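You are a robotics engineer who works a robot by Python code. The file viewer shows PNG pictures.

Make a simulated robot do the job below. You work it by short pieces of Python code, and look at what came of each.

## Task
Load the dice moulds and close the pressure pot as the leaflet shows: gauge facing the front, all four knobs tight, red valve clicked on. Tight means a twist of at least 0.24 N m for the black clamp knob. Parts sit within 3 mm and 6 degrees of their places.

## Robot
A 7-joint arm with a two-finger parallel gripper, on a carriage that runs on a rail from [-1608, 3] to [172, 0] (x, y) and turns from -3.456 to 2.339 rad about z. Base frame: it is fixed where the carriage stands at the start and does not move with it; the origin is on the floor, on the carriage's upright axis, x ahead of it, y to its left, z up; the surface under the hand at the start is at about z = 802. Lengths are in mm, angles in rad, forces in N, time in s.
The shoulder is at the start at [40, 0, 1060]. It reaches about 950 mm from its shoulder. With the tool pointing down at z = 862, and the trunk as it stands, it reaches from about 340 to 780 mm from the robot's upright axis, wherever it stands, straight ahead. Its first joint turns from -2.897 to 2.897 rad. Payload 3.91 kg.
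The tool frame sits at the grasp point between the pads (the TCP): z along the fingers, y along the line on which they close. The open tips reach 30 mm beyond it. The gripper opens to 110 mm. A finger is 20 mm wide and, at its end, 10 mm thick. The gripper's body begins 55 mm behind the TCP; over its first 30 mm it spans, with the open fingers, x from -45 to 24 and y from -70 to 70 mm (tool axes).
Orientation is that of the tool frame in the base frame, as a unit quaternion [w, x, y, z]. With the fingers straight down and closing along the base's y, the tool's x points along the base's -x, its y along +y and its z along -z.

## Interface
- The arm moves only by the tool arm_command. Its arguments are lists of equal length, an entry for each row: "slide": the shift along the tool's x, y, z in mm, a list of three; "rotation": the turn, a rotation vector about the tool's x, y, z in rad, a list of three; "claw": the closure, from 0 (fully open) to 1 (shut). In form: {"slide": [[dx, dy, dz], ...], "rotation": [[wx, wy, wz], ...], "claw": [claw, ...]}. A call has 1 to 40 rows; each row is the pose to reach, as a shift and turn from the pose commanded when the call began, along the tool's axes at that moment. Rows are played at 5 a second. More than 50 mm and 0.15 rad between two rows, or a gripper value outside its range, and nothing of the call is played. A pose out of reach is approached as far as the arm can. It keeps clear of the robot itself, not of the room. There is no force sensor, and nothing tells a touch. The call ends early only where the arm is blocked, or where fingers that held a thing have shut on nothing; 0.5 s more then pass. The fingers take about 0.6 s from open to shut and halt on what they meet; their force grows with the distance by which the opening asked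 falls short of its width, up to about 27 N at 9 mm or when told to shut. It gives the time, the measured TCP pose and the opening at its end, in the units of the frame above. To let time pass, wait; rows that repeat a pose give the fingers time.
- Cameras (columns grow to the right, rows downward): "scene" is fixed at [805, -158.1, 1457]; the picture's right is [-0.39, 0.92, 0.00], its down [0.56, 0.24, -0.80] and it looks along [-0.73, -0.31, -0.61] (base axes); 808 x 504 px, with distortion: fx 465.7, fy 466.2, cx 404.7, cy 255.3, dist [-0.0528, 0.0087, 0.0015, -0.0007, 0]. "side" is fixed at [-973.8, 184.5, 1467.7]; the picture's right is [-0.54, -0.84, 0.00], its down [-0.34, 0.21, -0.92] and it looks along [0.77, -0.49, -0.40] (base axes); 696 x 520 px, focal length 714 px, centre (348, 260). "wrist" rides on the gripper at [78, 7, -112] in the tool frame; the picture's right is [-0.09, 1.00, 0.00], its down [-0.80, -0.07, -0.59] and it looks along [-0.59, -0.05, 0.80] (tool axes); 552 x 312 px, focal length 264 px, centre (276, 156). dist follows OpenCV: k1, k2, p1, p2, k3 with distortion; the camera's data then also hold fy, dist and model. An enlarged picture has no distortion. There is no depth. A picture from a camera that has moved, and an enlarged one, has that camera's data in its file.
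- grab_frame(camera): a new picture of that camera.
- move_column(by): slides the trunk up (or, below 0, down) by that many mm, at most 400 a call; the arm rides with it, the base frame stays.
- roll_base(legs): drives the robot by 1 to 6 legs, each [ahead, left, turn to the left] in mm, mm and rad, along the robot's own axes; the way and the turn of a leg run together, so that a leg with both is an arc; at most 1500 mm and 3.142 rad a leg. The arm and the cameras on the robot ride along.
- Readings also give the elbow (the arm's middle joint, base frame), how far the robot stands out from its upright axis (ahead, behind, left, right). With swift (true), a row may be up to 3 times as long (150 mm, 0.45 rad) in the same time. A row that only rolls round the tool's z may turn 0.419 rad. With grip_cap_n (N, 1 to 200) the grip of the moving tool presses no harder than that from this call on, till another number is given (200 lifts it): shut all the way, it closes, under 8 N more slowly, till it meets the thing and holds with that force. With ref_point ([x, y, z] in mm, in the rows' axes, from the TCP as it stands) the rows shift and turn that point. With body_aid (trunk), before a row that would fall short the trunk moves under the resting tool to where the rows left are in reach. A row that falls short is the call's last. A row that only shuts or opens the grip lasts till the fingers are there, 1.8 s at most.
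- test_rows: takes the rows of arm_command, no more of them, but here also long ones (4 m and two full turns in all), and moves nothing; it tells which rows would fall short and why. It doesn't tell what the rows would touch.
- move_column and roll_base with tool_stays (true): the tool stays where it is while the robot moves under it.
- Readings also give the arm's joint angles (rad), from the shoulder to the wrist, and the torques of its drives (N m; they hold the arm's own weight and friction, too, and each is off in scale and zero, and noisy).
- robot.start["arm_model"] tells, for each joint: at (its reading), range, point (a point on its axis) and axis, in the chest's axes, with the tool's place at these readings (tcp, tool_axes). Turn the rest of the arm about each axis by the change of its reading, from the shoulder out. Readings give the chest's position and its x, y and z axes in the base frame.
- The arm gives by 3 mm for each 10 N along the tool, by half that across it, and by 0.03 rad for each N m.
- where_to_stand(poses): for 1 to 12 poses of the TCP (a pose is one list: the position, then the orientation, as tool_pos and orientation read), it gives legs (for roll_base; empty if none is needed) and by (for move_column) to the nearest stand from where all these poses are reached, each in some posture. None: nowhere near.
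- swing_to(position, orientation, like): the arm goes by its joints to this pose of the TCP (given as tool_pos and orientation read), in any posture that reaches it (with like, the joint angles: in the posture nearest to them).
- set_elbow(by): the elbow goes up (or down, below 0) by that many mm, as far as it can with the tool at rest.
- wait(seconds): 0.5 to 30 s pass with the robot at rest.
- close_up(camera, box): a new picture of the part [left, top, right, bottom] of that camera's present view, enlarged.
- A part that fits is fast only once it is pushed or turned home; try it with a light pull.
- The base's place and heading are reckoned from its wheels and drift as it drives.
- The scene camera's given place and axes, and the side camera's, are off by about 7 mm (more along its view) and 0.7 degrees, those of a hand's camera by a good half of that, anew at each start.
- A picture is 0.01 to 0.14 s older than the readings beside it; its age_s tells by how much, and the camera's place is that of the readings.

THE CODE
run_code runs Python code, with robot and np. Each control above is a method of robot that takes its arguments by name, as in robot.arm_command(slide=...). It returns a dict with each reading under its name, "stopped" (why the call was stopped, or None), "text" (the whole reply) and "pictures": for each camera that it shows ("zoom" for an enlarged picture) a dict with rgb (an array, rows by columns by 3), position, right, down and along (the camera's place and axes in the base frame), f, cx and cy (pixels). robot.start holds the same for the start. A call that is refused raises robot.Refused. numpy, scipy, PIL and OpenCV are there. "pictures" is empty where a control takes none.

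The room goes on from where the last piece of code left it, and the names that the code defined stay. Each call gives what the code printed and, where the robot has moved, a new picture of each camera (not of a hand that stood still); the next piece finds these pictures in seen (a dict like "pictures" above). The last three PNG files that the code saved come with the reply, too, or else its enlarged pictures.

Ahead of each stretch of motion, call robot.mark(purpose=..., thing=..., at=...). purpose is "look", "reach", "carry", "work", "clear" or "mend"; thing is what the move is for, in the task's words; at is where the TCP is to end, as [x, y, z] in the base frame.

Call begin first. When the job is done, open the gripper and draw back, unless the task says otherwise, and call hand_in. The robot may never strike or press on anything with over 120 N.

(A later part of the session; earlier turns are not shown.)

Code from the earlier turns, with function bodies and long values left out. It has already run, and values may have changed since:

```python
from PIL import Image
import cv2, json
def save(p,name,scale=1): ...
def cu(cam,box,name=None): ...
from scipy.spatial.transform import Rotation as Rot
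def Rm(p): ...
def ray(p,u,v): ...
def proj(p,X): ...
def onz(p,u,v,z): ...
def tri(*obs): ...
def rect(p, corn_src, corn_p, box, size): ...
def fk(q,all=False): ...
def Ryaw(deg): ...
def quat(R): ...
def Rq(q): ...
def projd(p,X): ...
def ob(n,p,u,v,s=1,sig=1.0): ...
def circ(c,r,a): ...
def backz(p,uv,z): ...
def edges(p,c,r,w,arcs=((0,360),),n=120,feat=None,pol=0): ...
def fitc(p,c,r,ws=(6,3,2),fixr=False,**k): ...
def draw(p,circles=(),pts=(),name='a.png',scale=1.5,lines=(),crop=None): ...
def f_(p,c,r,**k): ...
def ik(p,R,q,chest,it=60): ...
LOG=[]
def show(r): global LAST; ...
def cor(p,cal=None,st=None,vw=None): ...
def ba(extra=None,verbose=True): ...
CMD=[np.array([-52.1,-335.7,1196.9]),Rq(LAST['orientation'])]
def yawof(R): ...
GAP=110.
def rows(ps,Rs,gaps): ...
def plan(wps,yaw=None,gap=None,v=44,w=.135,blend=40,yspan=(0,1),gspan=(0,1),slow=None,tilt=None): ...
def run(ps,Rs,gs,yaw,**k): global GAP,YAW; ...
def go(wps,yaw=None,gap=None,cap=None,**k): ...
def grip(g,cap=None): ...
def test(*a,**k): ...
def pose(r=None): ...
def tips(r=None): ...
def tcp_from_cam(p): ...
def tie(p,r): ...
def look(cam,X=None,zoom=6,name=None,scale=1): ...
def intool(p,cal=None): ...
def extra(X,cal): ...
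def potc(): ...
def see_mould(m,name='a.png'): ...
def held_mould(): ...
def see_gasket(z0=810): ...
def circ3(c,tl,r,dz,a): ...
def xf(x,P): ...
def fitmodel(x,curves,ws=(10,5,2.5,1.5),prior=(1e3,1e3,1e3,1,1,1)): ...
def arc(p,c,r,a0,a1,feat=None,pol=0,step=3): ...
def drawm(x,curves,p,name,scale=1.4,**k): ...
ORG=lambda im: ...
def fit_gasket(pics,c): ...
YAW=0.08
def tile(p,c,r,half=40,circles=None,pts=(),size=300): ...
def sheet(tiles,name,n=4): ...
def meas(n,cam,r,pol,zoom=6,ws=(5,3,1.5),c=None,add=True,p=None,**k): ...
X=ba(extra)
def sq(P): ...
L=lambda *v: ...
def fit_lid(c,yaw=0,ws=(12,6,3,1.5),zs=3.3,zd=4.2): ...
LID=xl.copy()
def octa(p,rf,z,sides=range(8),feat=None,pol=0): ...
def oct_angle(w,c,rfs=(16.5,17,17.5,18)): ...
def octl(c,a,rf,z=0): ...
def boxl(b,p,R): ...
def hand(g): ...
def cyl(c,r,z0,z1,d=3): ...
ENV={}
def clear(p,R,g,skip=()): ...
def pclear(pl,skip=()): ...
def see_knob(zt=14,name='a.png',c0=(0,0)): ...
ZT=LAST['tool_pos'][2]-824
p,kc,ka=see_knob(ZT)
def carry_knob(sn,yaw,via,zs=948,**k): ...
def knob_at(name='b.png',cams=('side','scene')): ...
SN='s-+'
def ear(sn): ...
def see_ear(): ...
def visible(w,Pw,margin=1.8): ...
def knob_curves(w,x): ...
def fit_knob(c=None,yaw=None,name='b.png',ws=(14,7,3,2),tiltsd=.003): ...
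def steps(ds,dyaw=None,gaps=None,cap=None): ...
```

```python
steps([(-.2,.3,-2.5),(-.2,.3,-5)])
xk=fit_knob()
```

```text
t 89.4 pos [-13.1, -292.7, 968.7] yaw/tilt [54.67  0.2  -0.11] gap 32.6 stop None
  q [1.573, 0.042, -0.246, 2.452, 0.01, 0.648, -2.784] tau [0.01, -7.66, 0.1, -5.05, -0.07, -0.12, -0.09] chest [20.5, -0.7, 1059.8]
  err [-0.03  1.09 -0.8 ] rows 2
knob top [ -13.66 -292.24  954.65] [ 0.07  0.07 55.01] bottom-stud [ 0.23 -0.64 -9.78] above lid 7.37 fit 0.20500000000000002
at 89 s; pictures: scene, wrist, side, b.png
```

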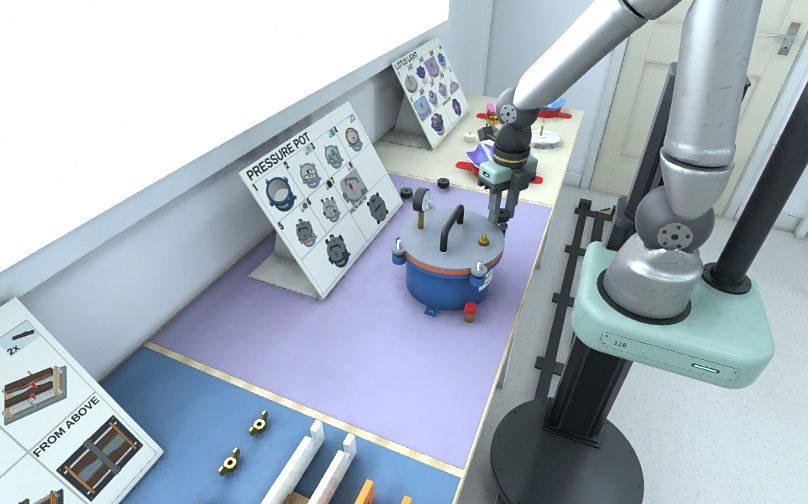

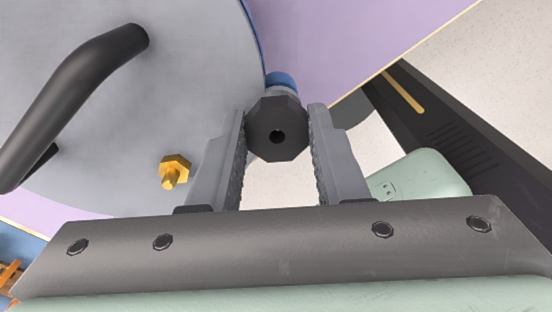

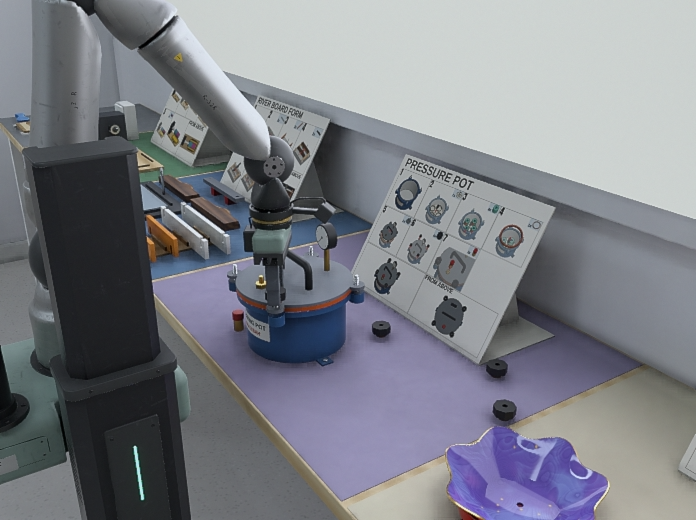

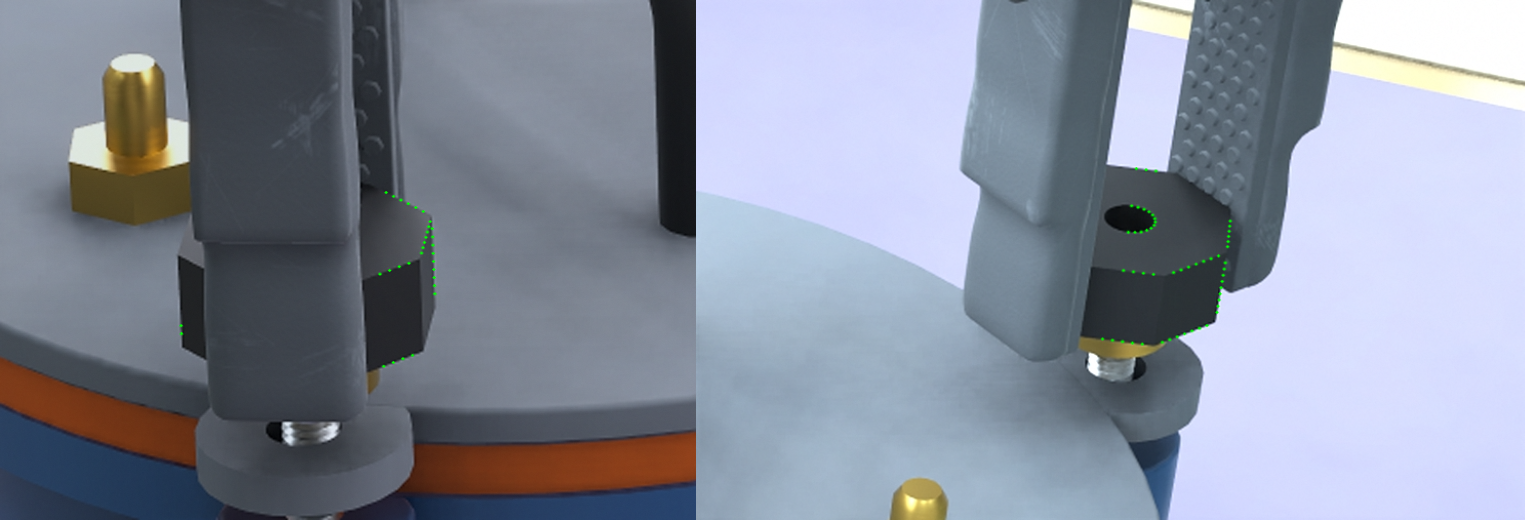

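```python
steps([(-.1,.4,-3),(-.1,.4,-6)])
xk=fit_knob()
```

```text
t 90.0 pos [-12.9, -291.4, 965.1] yaw/tilt [54.77  0.25 -0.26] gap 32.6 stop None
  q [1.574, 0.051, -0.246, 2.457, 0.016, 0.634, -2.791] tau [-0.28, -5.44, 0.29, -3.73, -0.06, -0.13, -0.06] chest [20.6, -0.3, 1060.0]
  err [0.27 1.99 1.6 ] rows 2
knob top [ -14.01 -291.6   951.06] [ 0.   -0.02 54.83] bottom-stud [ -0.08  -0.01 -13.37] above lid 3.78 fit 0.245
at 90 s; pictures: scene, wrist, side, b.png
```

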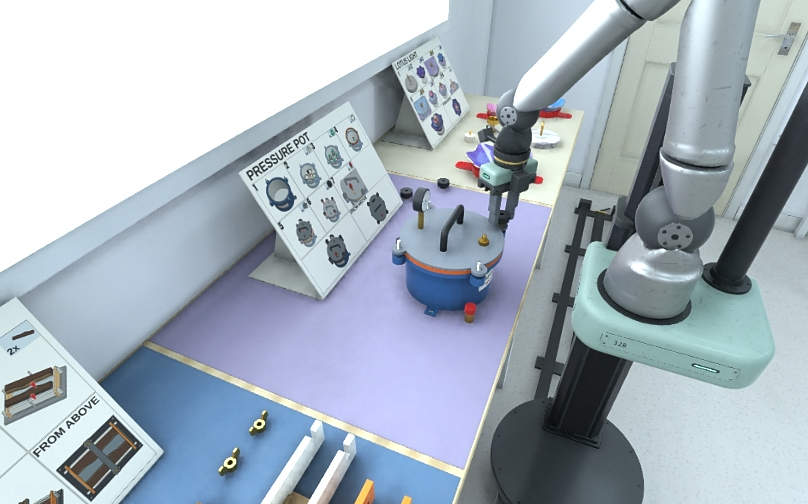

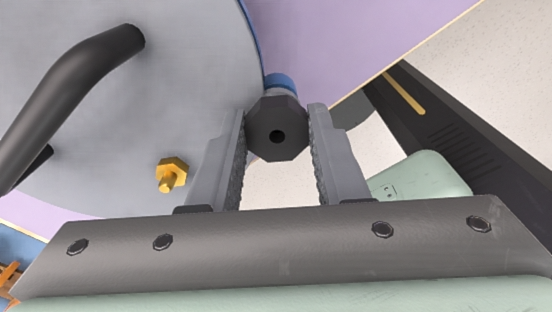

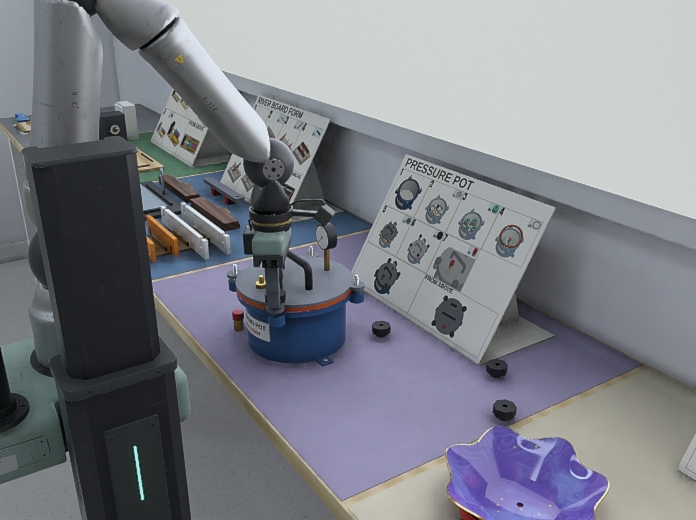

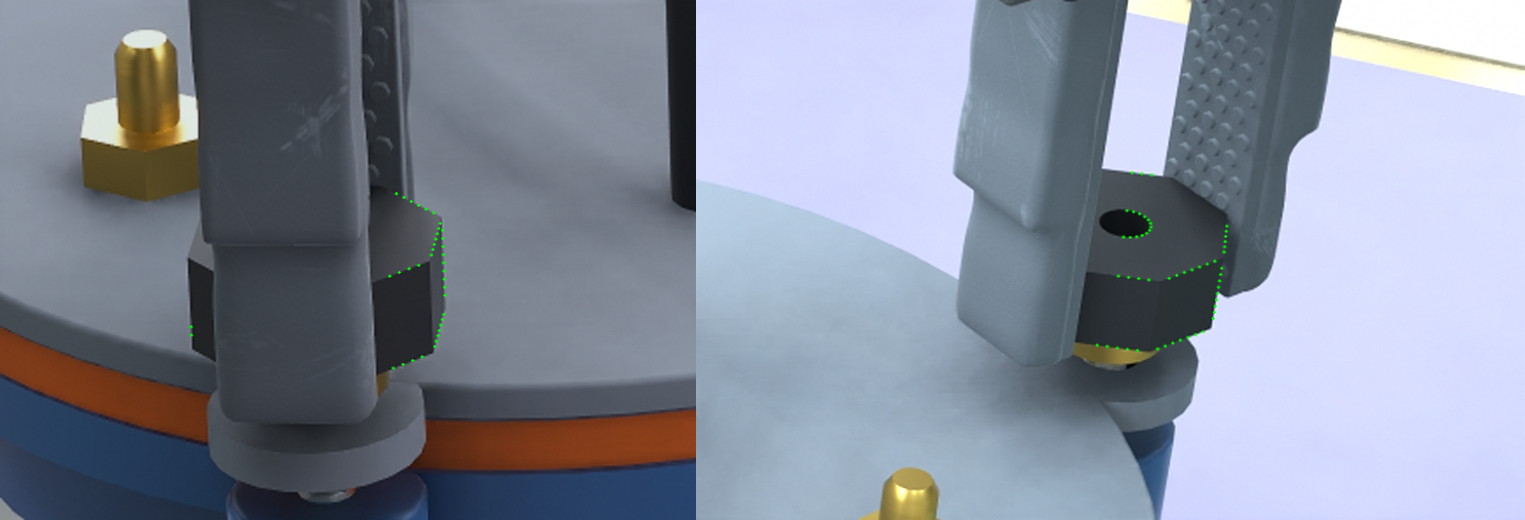

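```python
def roll(deg,gap=None,cap=None,step=23.5):
    n=int(np.ceil(abs(deg)/step+(1 if abs(deg)>2*step else 0)));wt=np.ones(n)
    if abs(deg)>2*step: wt[0]=wt[-1]=.5
    a=np.cumsum(wt)/wt.sum()*deg
    return run([CMD[0]]*n,[CMD[1]@Rot.from_euler('z',-y,degrees=True).as_matrix() for y in a],[GAP if gap is None else gap]*n,YAW+deg,**({} if cap is None else {'grip_cap_n':cap}))
robot.mark(purpose='work',thing='clamp knob',at=[X[SN][0],X[SN][1],961])
roll(-135)
xk=fit_knob(xk[:3]-[0,0,.5])
```

```text
t 91.9 pos [-14.1, -291.3, 965.0] yaw/tilt [-80.02   0.25   0.06] gap 32.6 stop None
  q [1.4, 0.056, -0.424, 2.456, 0.031, 0.635, -0.454] tau [-0.21, -5.88, 0.29, -4.11, 0.15, -0.66, -0.01] chest [20.4, -0.2, 1059.8]
  err [-0.93  2.09  1.5 ] rows 7
knob top [ -13.98 -291.6   950.53] [ -0.01  -0.35 -79.84] bottom-stud [  0.04  -0.1  -13.9 ] above lid 3.25 fit 0.24
at 92 s; pictures: scene, wrist, side, b.png
```

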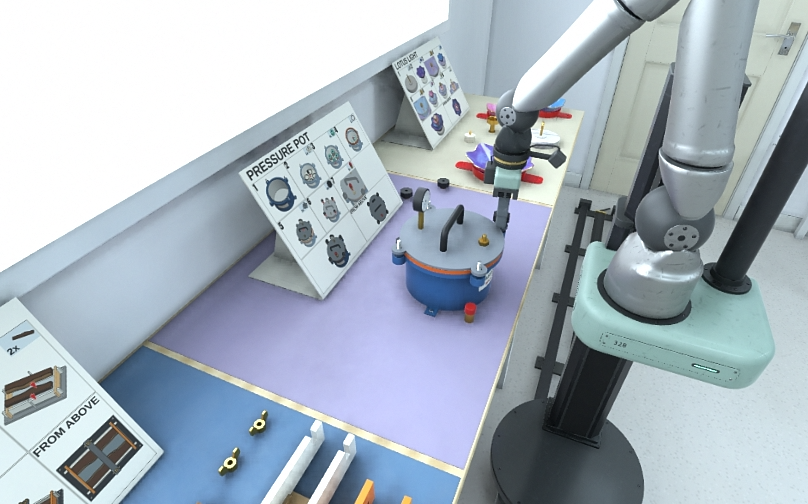

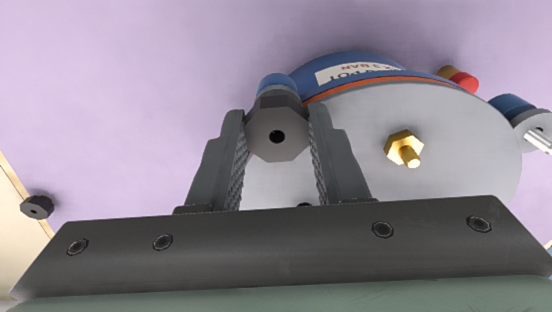

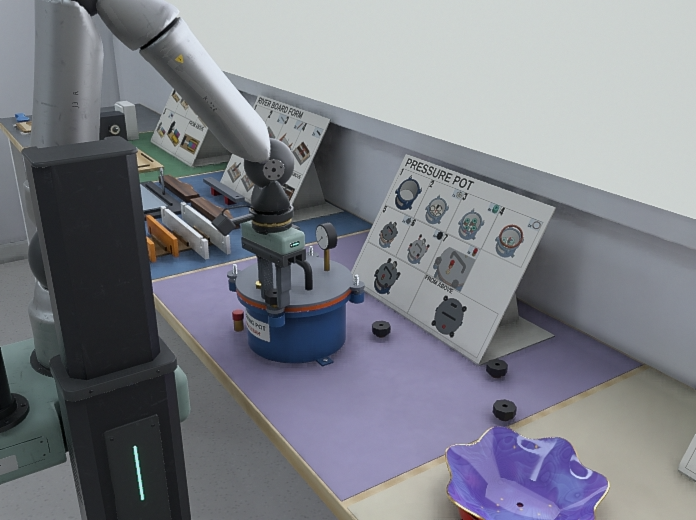

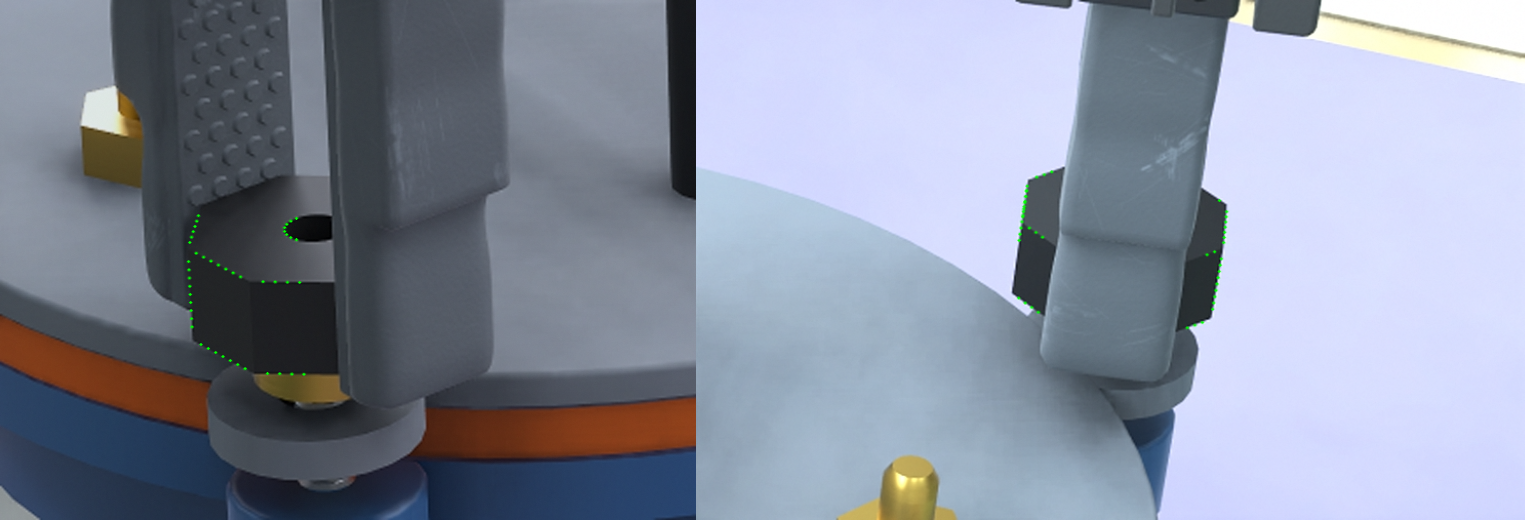

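```python
roll(-180);xk=fit_knob(xk[:3]-[0,0,.6],name=None)
grip(46);roll(315)
p,kc_,ka=see_knob(LAST['tool_pos'][2]-xk[2]-.7)
xk=fit_knob(xk[:3])
```

```text
t 94.0 pos [-13.1, -291.6, 963.9] yaw/tilt [99.82  0.18  0.15] gap 32.6 stop None
  q [1.143, 0.068, -0.689, 2.456, 0.066, 0.635, 2.656] tau [-0.09, -5.84, -0.48, -3.7, 0.05, -0.17, -0.08] chest [20.6, -0.5, 1059.8]
  err [0.07 1.79 0.4 ] rows 9
knob top [ -14.   -291.62  949.88] [   0.04   -0.01 -259.88] bottom-stud [ -0.07  -0.04 -14.55] above lid 2.6 fit 0.20500000000000002
t 94.6 pos [-13.1, -291.2, 963.4] yaw/tilt [99.57  0.17  0.15] gap 46.2 stop None
  q [1.143, 0.072, -0.689, 2.456, 0.07, 0.634, 2.655] tau [0.3, -6.55, -0.22, -4.54, -0.13, -0.12, -0.15] chest [20.5, -0.5, 1059.8]
  err [ 0.07  2.19 -0.1 ] rows 1
t 98.1 pos [-14.2, -292.3, 961.9] yaw/tilt [54.77  0.1  -0.05] gap 46.2 stop None
  q [1.403, 0.061, -0.422, 2.459, 0.04, 0.625, -2.813] tau [0.01, -7.98, -0.13, -4.96, -0.13, 0.0, -0.07] chest [20.5, -0.6, 1059.8]
  err [-1.03  1.09 -1.6 ] rows 15
knob in tool (array([ 0.52,  0.78, 11.32]), 4.248979980955581, 0.0031119460044699565, 48) (np.float64(5.109935246001912), np.float64(0.0), np.float64(16.400000000000006))
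knob top [ -14.   -291.62  949.97] [ 0.02 -0.03 55.03] bottom-stud [ -0.07  -0.02 -14.46] above lid 2.69 fit 0.24
at 98 s; pictures: scene, wrist, side, a.png, b.png
```

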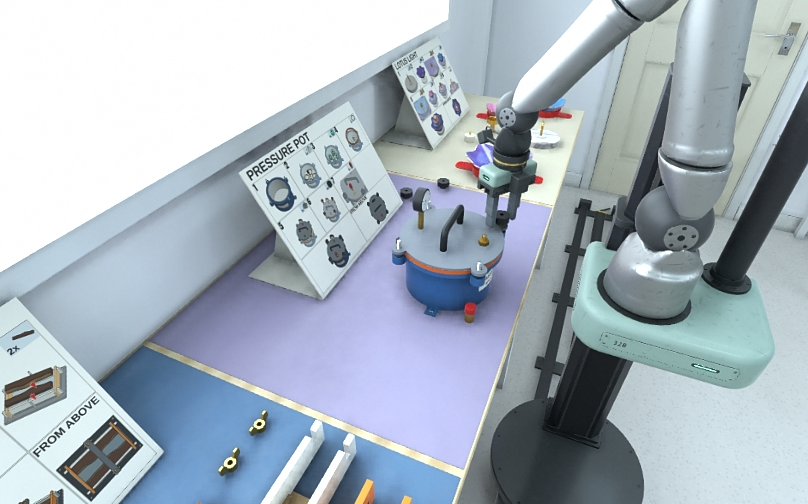

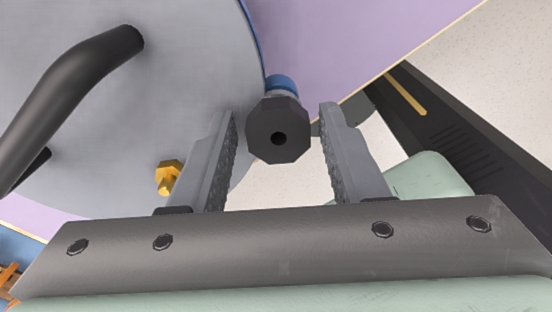

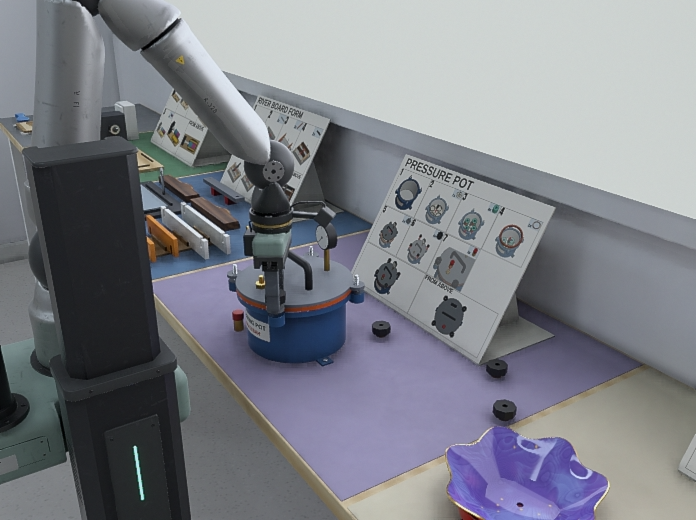

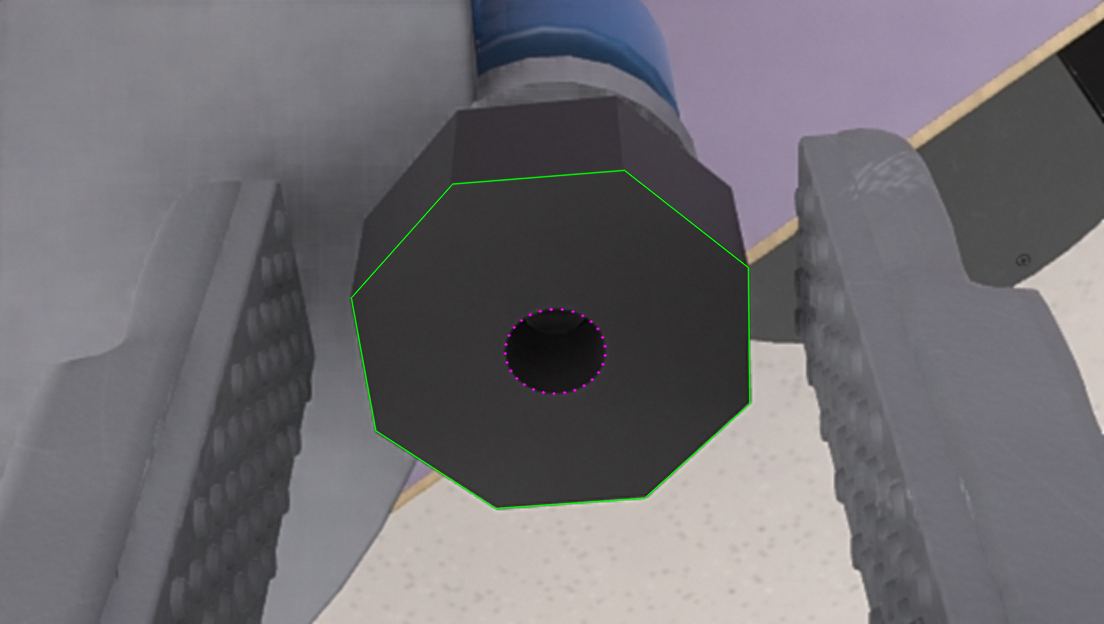

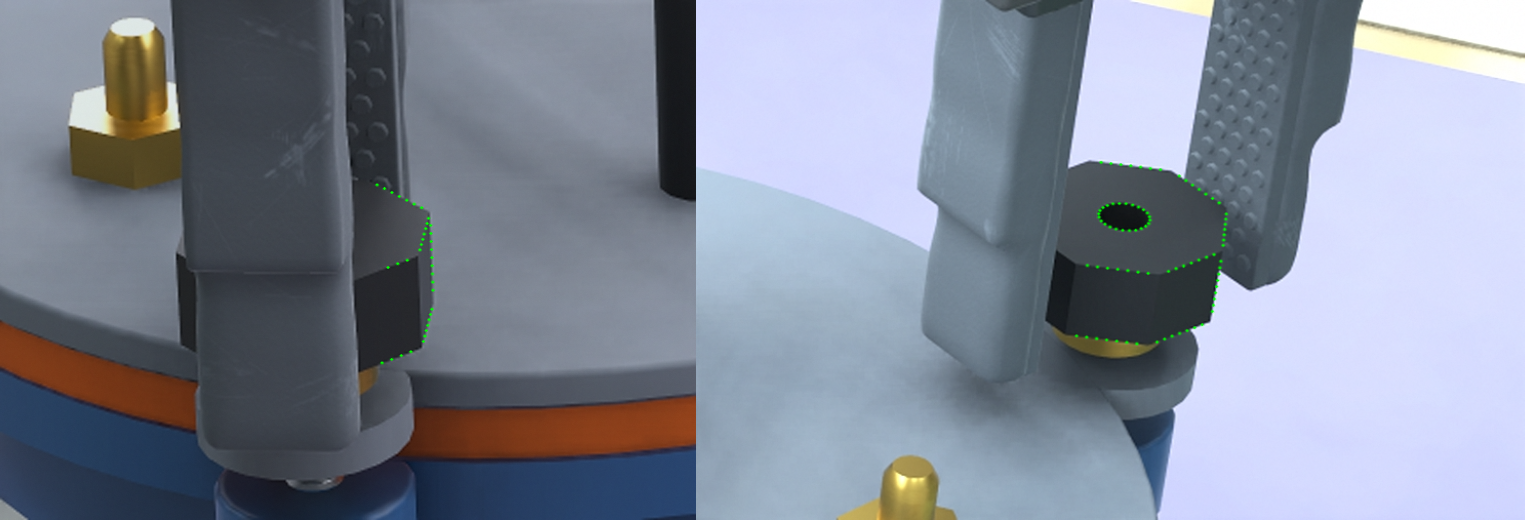

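```python
grip(0,12);roll(-315);xk=fit_knob(xk[:3]-[0,0,1.1],name=None)
assert LAST['joint torques'][6]<.1
grip(46);roll(315);grip(0,12);roll(-315);xk=fit_knob(xk[:3]-[0,0,1.1])
```

```text
t 99.1 pos [-14.7, -291.9, 962.2] yaw/tilt [54.77  0.2  -0.11] gap 32.9 stop None
  q [1.403, 0.061, -0.422, 2.457, 0.038, 0.628, -2.815] tau [-0.74, -7.33, 0.79, -5.88, 0.33, -0.49, -0.09] chest [20.4, -0.4, 1059.8]
  err [-1.53  1.49 -1.3 ] rows 1
t 102.5 pos [-13.6, -292.4, 961.9] yaw/tilt [99.82  0.18  0.15] gap 32.9 stop None
  q [1.04, 0.084, -0.798, 2.457, 0.094, 0.63, 2.627] tau [0.02, -6.28, -0.68, -5.76, -0.02, -0.07, -0.07] chest [20.5, -0.6, 1059.9]
  err [-0.43  0.99 -1.6 ] rows 15
knob top [ -14.02 -291.62  948.82] [   0.05   -0.01 -259.98] bottom-stud [ -0.09  -0.04 -15.61] above lid 1.54 fit 0.265
t 103.5 pos [-13.1, -291.9, 962.9] yaw/tilt [99.82  0.34  0.13] gap 45.8 stop None
  q [1.038, 0.08, -0.798, 2.456, 0.091, 0.634, 2.63] tau [0.16, -5.63, -0.4, -4.66, -0.05, -0.1, -0.12] chest [20.5, -0.5, 1060.0]
  err [ 0.07  1.49 -0.6 ] rows 1
t 107.0 pos [-12.8, -291.7, 963.0] yaw/tilt [54.67  0.46 -0.11] gap 45.8 stop None
  q [1.354, 0.059, -0.468, 2.459, 0.035, 0.627, -2.806] tau [0.11, -6.72, -0.15, -4.75, -0.09, -0.1, -0.1] chest [20.5, -0.5, 1059.9]
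  err [ 0.37  1.69 -0.5 ] rows 15
t 108.0 pos [-13.0, -291.6, 962.9] yaw/tilt [54.92  0.41  0.04] gap 33.0 stop None
  q [1.354, 0.061, -0.469, 2.459, 0.035, 0.627, -2.808] tau [0.35, -7.66, -0.26, -4.65, -0.01, -0.09, -0.07] chest [20.5, -0.5, 1059.9]
  err [ 0.17  1.79 -0.6 ] rows 1
t 111.5 pos [-13.9, -290.8, 963.4] yaw/tilt [99.57  0.17  0.15] gap 33.0 stop None
  q [0.976, 0.087, -0.866, 2.457, 0.105, 0.63, 2.62] tau [-0.62, -7.09, -0.26, -6.66, 0.19, -0.52, -0.12] chest [20.5, -0.4, 1060.0]
  err [-0.73  2.59 -0.1 ] rows 15
knob top [ -14.   -291.64  947.71] [   0.06   -0.03 -259.97] bottom-stud [ -0.07  -0.06 -16.72] above lid 0.43 fit 0.21000000000000002
at 111 s; pictures: scene, wrist, side, b.png
```

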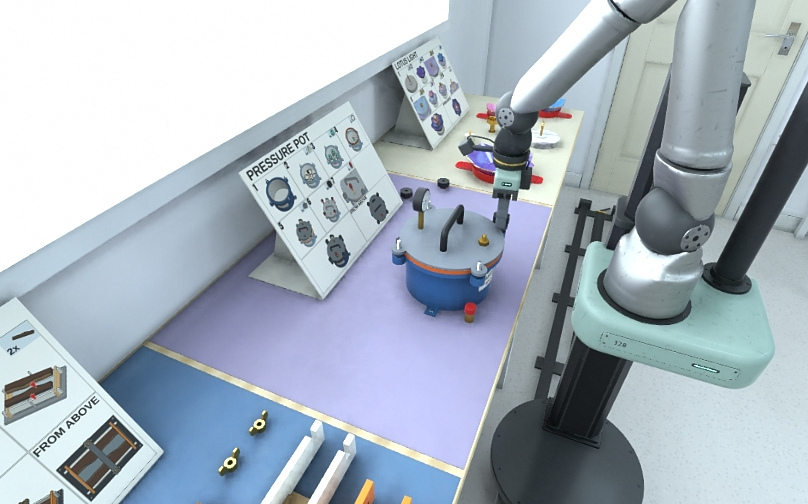

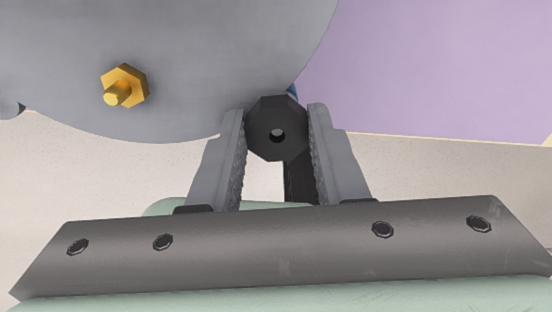

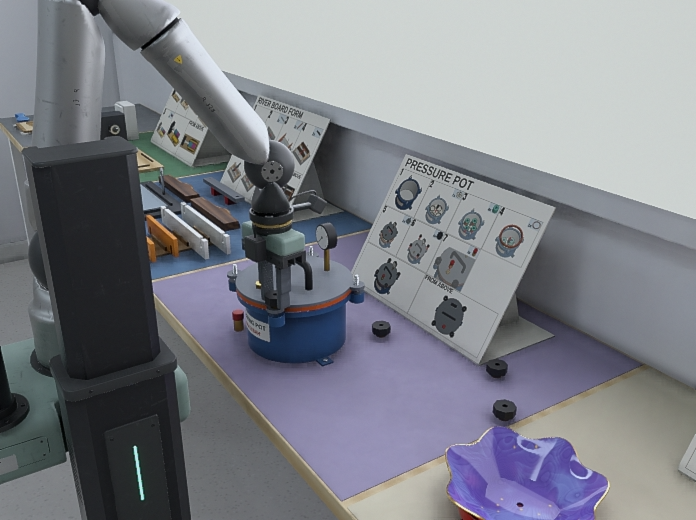

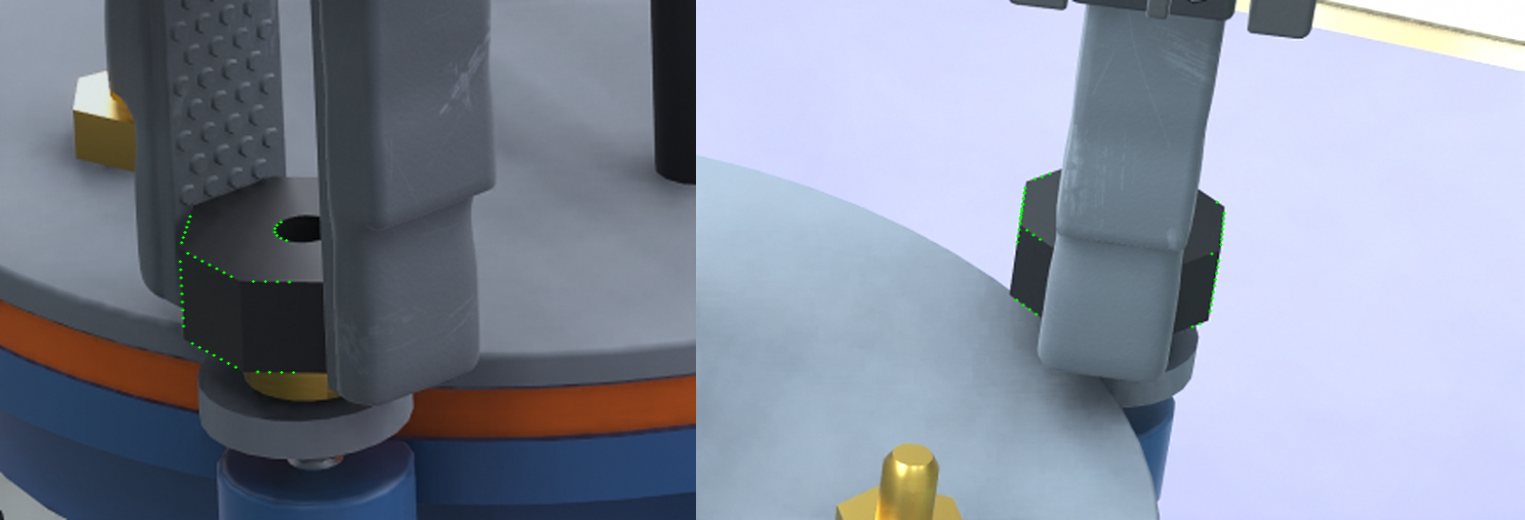

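```python
grip(46);roll(225);grip(0,16);roll(-100);tot=100
while LAST['joint torques'][6]<.03 and tot<200:
    roll(-12);tot+=12
print('turned',tot);xk=fit_knob(xk[:3]-[0,0,.4])
```

```text
t 112.0 pos [-14.6, -292.4, 963.3] yaw/tilt [99.66  0.25  0.06] gap 45.9 stop None
  q [0.972, 0.082, -0.866, 2.456, 0.098, 0.634, 2.625] tau [0.16, -5.65, -0.44, -4.88, -0.04, -0.07, -0.12] chest [20.6, -0.6, 1060.0]
  err [-1.43  0.99 -0.2 ] rows 1
t 114.6 pos [-15.0, -292.7, 961.9] yaw/tilt [-34.91   0.29   0.21] gap 45.9 stop None
  q [1.246, 0.068, -0.583, 2.456, 0.056, 0.632, -1.265] tau [0.65, -6.68, -0.06, -4.77, 0.04, -0.15, -0.07] chest [20.6, -0.7, 1060.0]
  err [-1.83  0.69 -1.6 ] rows 11
t 115.5 pos [-14.8, -292.3, 961.9] yaw/tilt [-35.17   0.18   0.18] gap 32.9 stop None
  q [1.246, 0.068, -0.583, 2.456, 0.056, 0.632, -1.26] tau [0.32, -7.29, -0.26, -4.78, 0.11, -0.02, -0.16] chest [20.6, -0.5, 1060.0]
  err [-1.63  1.09 -1.6 ] rows 1
t 117.1 pos [-15.5, -292.4, 961.6] yaw/tilt [-135.08    0.19    0.17] gap 32.8 stop None
  q [1.101, 0.079, -0.735, 2.456, 0.08, 0.632, 0.457] tau [-0.18, -5.95, -0.5, -4.87, 0.07, -0.04, -0.04] chest [20.5, -0.5, 1060.0]
  err [-2.33  0.99 -1.9 ] rows 6
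t 117.6 pos [-13.1, -292.2, 962.5] yaw/tilt [-147.12    0.21    0.3 ] gap 32.8 stop None
  q [1.08, 0.079, -0.756, 2.456, 0.084, 0.634, 0.665] tau [-0.9, -6.72, 0.37, -4.84, 0.39, 0.37, -0.06] chest [20.3, -0.7, 1059.9]
  err [ 0.07  1.19 -1.  ] rows 1
t 118.1 pos [-13.2, -292.2, 962.5] yaw/tilt [-159.02    0.27    0.18] gap 32.8 stop None
  q [1.061, 0.08, -0.777, 2.456, 0.089, 0.634, 0.869] tau [-0.92, -6.73, 0.28, -4.63, 0.39, 0.43, -0.03] chest [20.3, -0.7, 1059.9]
  err [-0.03  1.19 -1.  ] rows 1
t 118.9 pos [-13.1, -292.0, 962.5] yaw/tilt [-171.28    0.47    0.08] gap 32.9 stop None
  q [1.15, 0.072, -0.679, 2.457, 0.061, 0.63, 1.11] tau [-1.02, -6.98, 0.85, -5.41, 0.54, 0.01, 0.08] chest [20.3, -0.6, 1059.6]
  err [ 0.07  1.39 -1.  ] rows 1
turned 136
knob top [ -14.06 -291.6   947.28] [  -0.     -0.29 -171.04] bottom-stud [ -0.13  -0.09 -17.14] above lid 0.01 fit 0.23
at 119 s; pictures: scene, wrist, side, b.png
```

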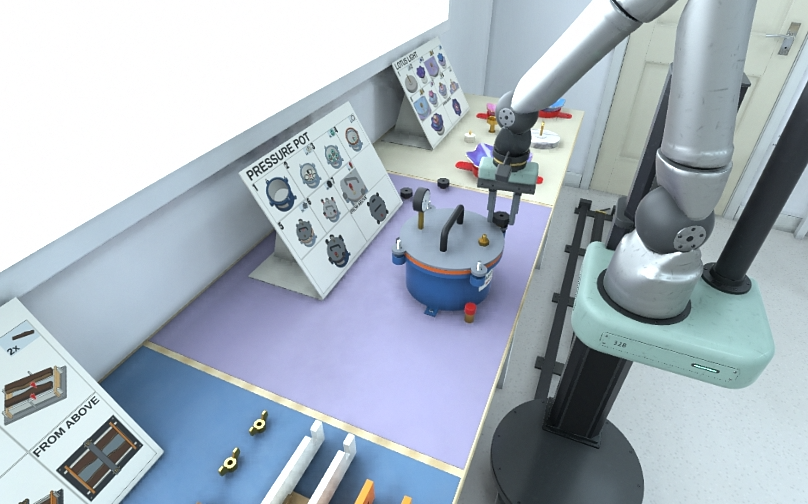

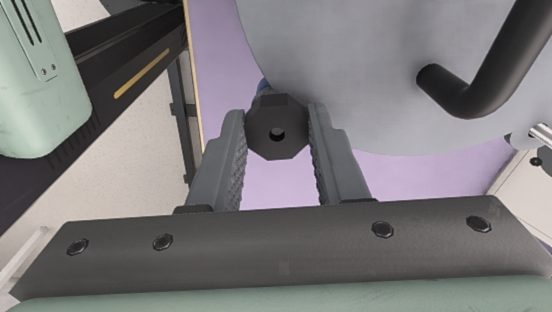

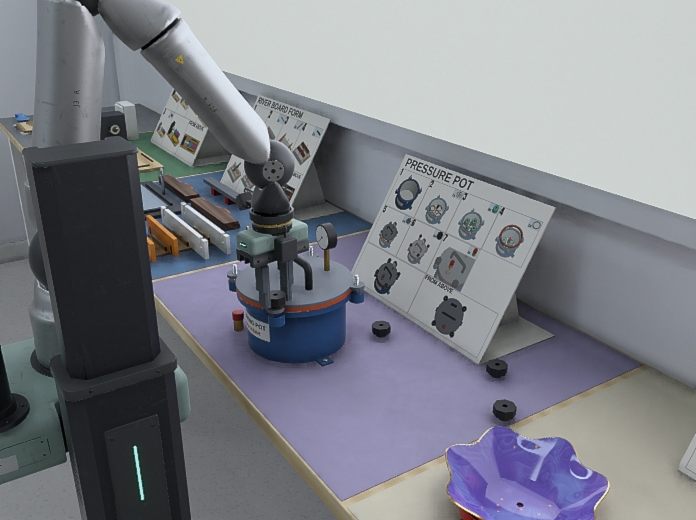

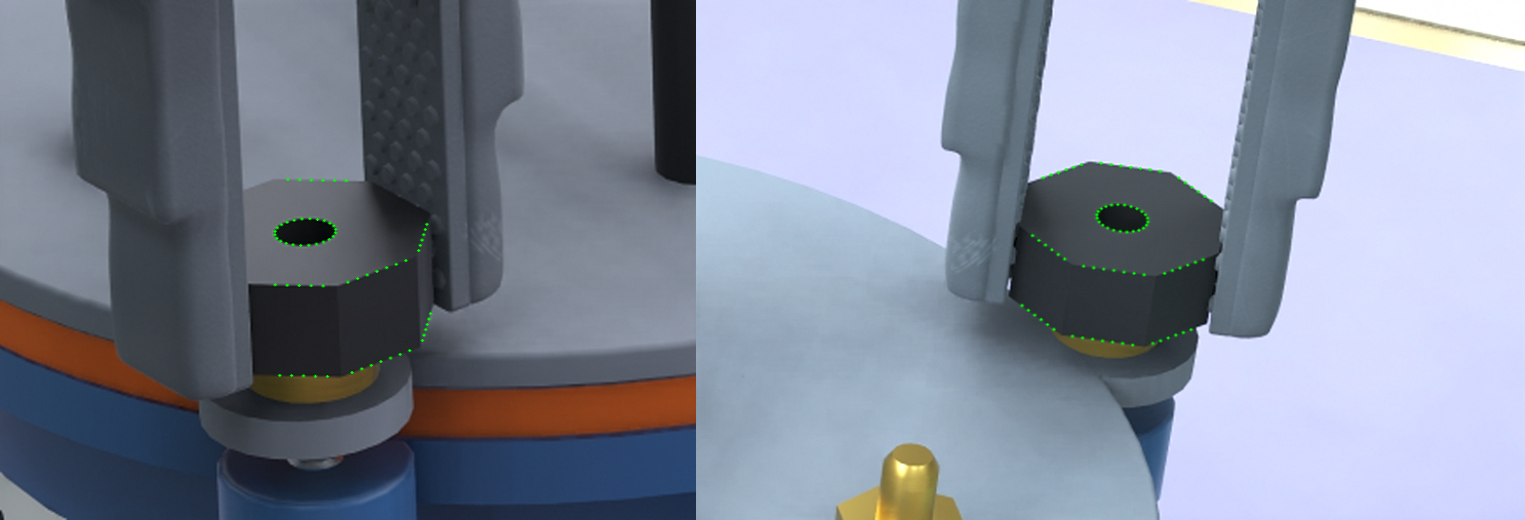

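```python
for i in range(4):
    roll(-6);tot+=6
    if LAST['joint torques'][6]>.28 or LAST['finger_gap']>33.6: break
print('turned',tot);xk=fit_knob(xk[:3]);print(YAW)
```

```text
t 119.3 pos [-13.1, -292.0, 962.5] yaw/tilt [-177.02    0.46    0.22] gap 32.9 stop None
  q [1.143, 0.072, -0.688, 2.457, 0.063, 0.63, 1.204] tau [0.15, -7.74, -0.19, -5.75, 0.37, -0.5, 0.01] chest [20.4, -0.5, 1059.6]
  err [ 0.07  1.39 -1.  ] rows 1
t 119.8 pos [-13.1, -291.9, 962.5] yaw/tilt [177.25   0.34   0.12] gap 32.9 stop None
  q [1.134, 0.072, -0.696, 2.457, 0.065, 0.63, 1.306] tau [-1.31, -8.06, 0.47, -5.33, 0.77, -0.19, 0.05] chest [20.2, -0.6, 1059.6]
  err [ 0.07  1.49 -1.  ] rows 1
t 120.4 pos [-13.1, -291.9, 962.5] yaw/tilt [171.51   0.43   0.38] gap 32.8 stop None
  q [1.126, 0.073, -0.705, 2.456, 0.068, 0.632, 1.403] tau [-0.72, -7.89, 0.02, -6.3, 0.46, -0.57, 0.15] chest [20.4, -0.4, 1059.6]
  err [ 0.07  1.49 -1.  ] rows 1
t 120.9 pos [-13.0, -291.8, 962.5] yaw/tilt [165.41   0.43   0.29] gap 32.9 stop None
  q [1.115, 0.073, -0.716, 2.457, 0.066, 0.632, 1.513] tau [-1.31, -6.57, 0.77, -5.51, 0.7, -0.13, 0.22] chest [20.2, -0.5, 1059.6]
  err [ 0.17  1.59 -1.  ] rows 1
turned 160
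knob top [ -14.06 -291.61  947.22] [   0.15   -0.39 -193.75] bottom-stud [ -0.11  -0.11 -17.2 ] above lid -0.05 fit 0.24
-195.0
at 121 s; pictures: scene, wrist, side, b.png
```

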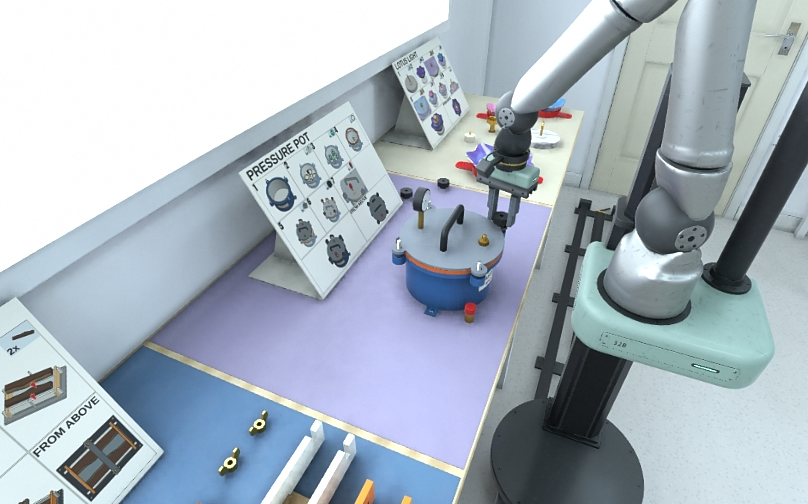

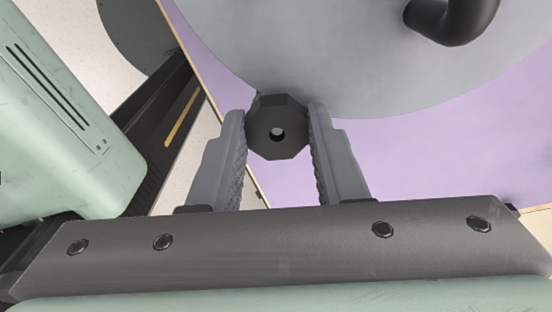

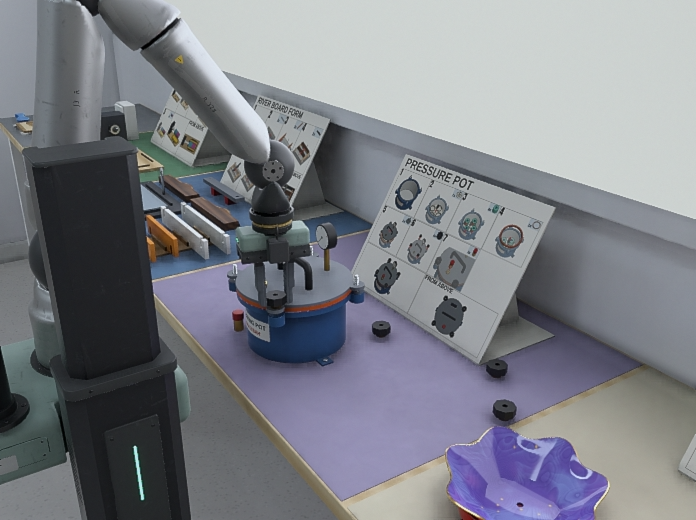

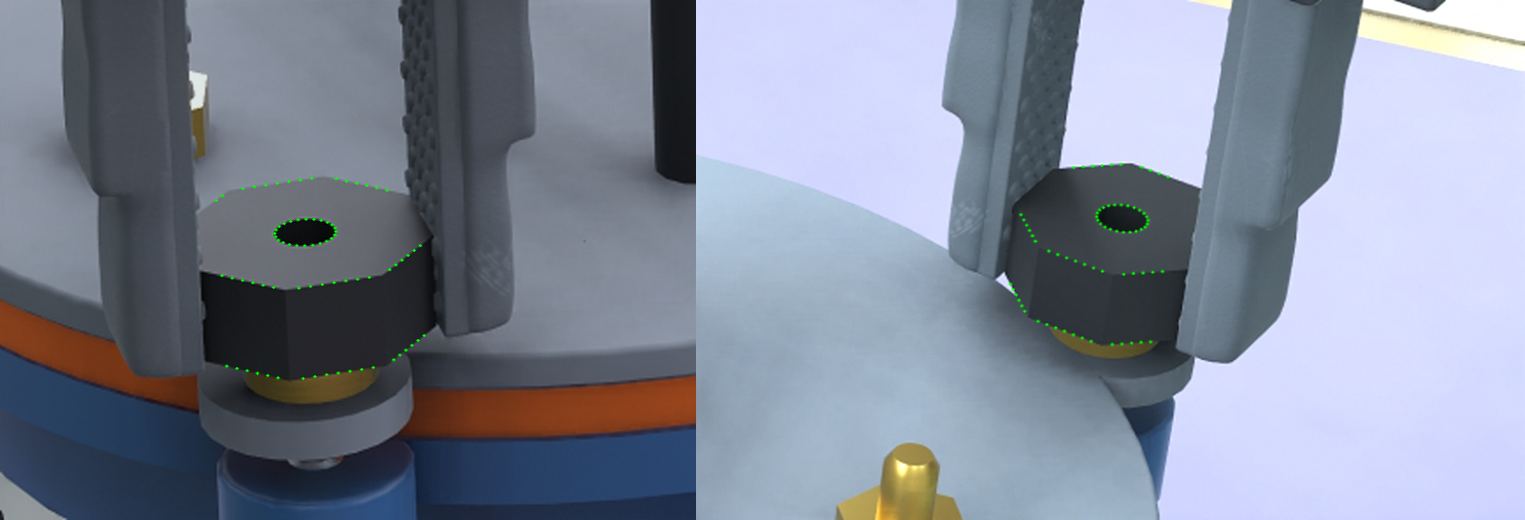

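```python
roll(-12);tot+=12
print('turned',tot);xk=fit_knob(xk[:3]);print(YAW)
print('idle torque',np.mean([l['joint torques'][6] for l in LOG[:45]]),np.std([l['joint torques'][6] for l in LOG[:45]]))
# the knob beside the pot: clearance by yaw, lean and offset
def k0pose(y,lean,off,dz=0):
    R=Ryaw(y)@Rot.from_euler('y',lean,degrees=True).as_matrix()
    return X['k0']+[0,0,-7+dz]-R@np.array([off,0,21.]),R
for y in (68,58,-112,-292):
    for lean in (-25,-20,-15,-10,-5,0,5,10,15,20,25):
        c=min(clear(*k0pose(y,lean,0,dz),44,('k0',)) for dz in (0,15,30,50,80))
        if c[0]>0: print(y,lean,c)
```

```text
t 121.6 pos [-13.4, -290.9, 962.5] yaw/tilt [153.51   0.39   0.33] gap 33.1 stop None
  q [1.098, 0.077, -0.735, 2.456, 0.073, 0.634, 1.714] tau [-0.09, -7.11, -0.27, -6.14, 0.6, -0.44, 0.38] chest [20.4, -0.5, 1059.6]
  err [-0.23  2.49 -1.  ] rows 1
turned 172
knob top [ -14.06 -291.58  947.21] [   0.38   -0.4  -203.6 ] bottom-stud [ -0.08  -0.09 -17.22] above lid -0.07 fit 0.24
-207.0
idle torque -0.10044444444444442 0.034638164921597714
68 -15 (1.5, 'leaflet', 2)
68 -10 (9.7, 'pot', 1)
68 -5 (3.6, 'pot', 1)
58 -15 (9.4, 'leaflet', 2)
58 -10 (10.5, 'pot', 1)
58 -5 (6.4, 'pot', 1)
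58 0 (4.3, 'pot', 1)
-112 15 (0.2, 'gauge', 2)
-112 20 (12.8, 'gauge', 2)
-112 25 (25.2, 'pot', 8)
-292 -15 (1.5, 'leaflet', 2)
-292 -10 (9.7, 'pot', 1)
-292 -5 (3.6, 'pot', 1)
at 122 s; pictures: scene, wrist, side, b.png
```

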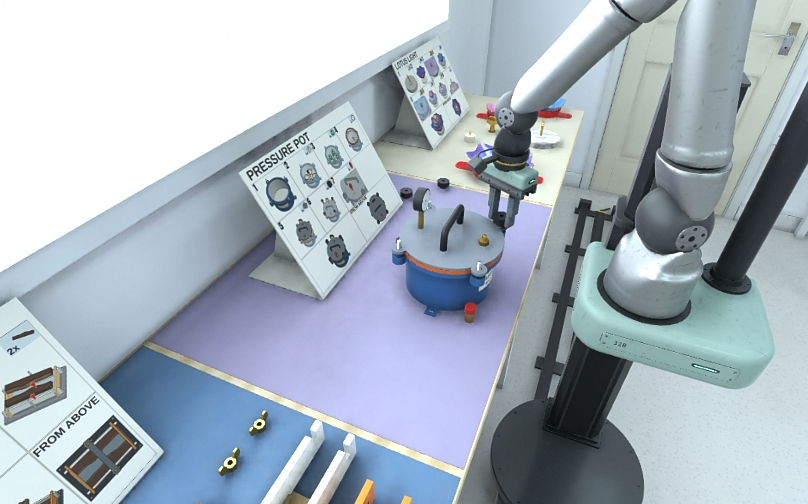

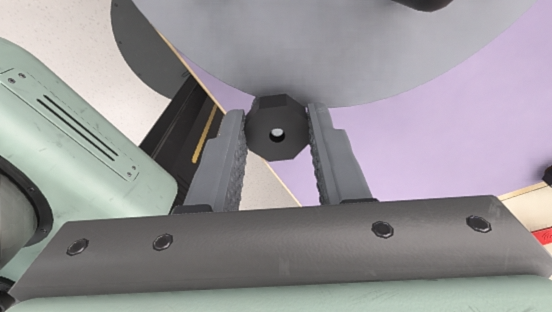

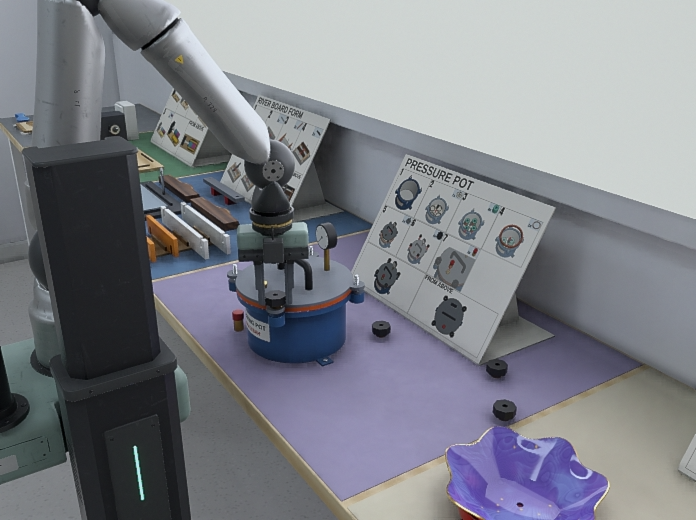

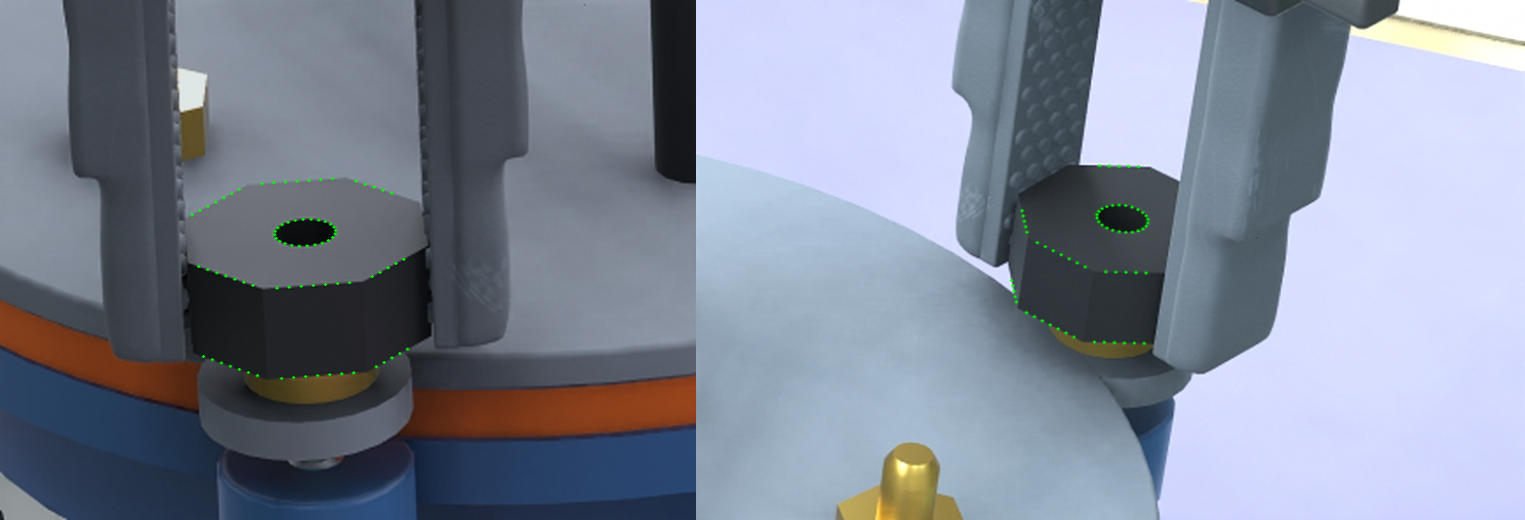

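```python
DONE={SN:xk.copy()}
robot.mark(purpose='clear',thing='clamp knob',at=[X[SN][0],X[SN][1],1020])
grip(46);xk=fit_knob(xk[:3],np.degrees(xk[5]));DONE[SN]=xk.copy()
ENV['K'+SN]=cyl(X[SN],18,933,947.5)
for y in (50,53,56,59,62):
    print(y,[min(clear(*k0pose(y,0,off,dz),44,('k0',)) for dz in (0,15,30,50,80)) for off in (0,-2,-3,-4)])
p_,R_=k0pose(56,0,-3);print(p_)
pl=plan([(CMD[0][0],CMD[0][1],1025),(p_[0]+.8,p_[1]-1.3,1025),(p_[0]+.8,p_[1]-1.3,905)],56,44,yspan=(.08,.78),gspan=(.2,.6),blend=40,w=.147)
print(len(pl[0]),pclear(pl,('k0',)),pclear(pl,('k0','Ks-+')),robot.test_rows(**rows(*[q[:40] for q in pl[:3]]))['text'])
```

```text
t 122.1 pos [-14.5, -291.7, 963.4] yaw/tilt [152.93   0.28  -0.17] gap 46.0 stop None
  q [1.098, 0.068, -0.737, 2.459, 0.073, 0.63, 1.719] tau [-0.02, -6.66, -0.5, -4.45, -0.04, -0.16, -0.06] chest [20.6, -0.6, 1059.7]
  err [-1.33  1.69 -0.1 ] rows 1
knob top [ -14.05 -291.55  947.21] [   0.3    -0.37 -203.73] bottom-stud [ -0.08  -0.05 -17.22] above lid -0.07 fit 0.25
50 [(3.2, 'pot', 0), (5.2, 'pot', 0), (6.2, 'pot', 0), (7.2, 'pot', 0)]
53 [(5.4, 'pot', 0), (7.4, 'pot', 0), (8.3, 'pot', 1), (8.3, 'pot', 1)]
56 [(5.7, 'pot', 1), (6.1, 'pot', 1), (6.2, 'pot', 1), (6.4, 'pot', 1)]
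59 [(3.8, 'pot', 1), (3.9, 'pot', 1), (4.3, 'pot', 1), (4.8, 'pot', 1)]
62 [(1.5, 'pot', 1), (2.3, 'pot', 1), (2.9, 'pot', 1), (3.1, 'pot', 1)]
[ -11.32 -514.    838.  ]
42 (3.8, 'Ks-+', 8, 0) (9.0, 'pot', 6, 0) would fall short: row 26, 27, 28, 29, 30, 31, 32 (row 26: joint 6, 7 at its end (1 is at the shoulder); short by 2.0 mm and 0.838 rad; another posture of the arm reaches the last pose; with body_aid the robot looks for a place from which the rows are in reach)
at 122 s; pictures: scene, wrist, side, b.png
```

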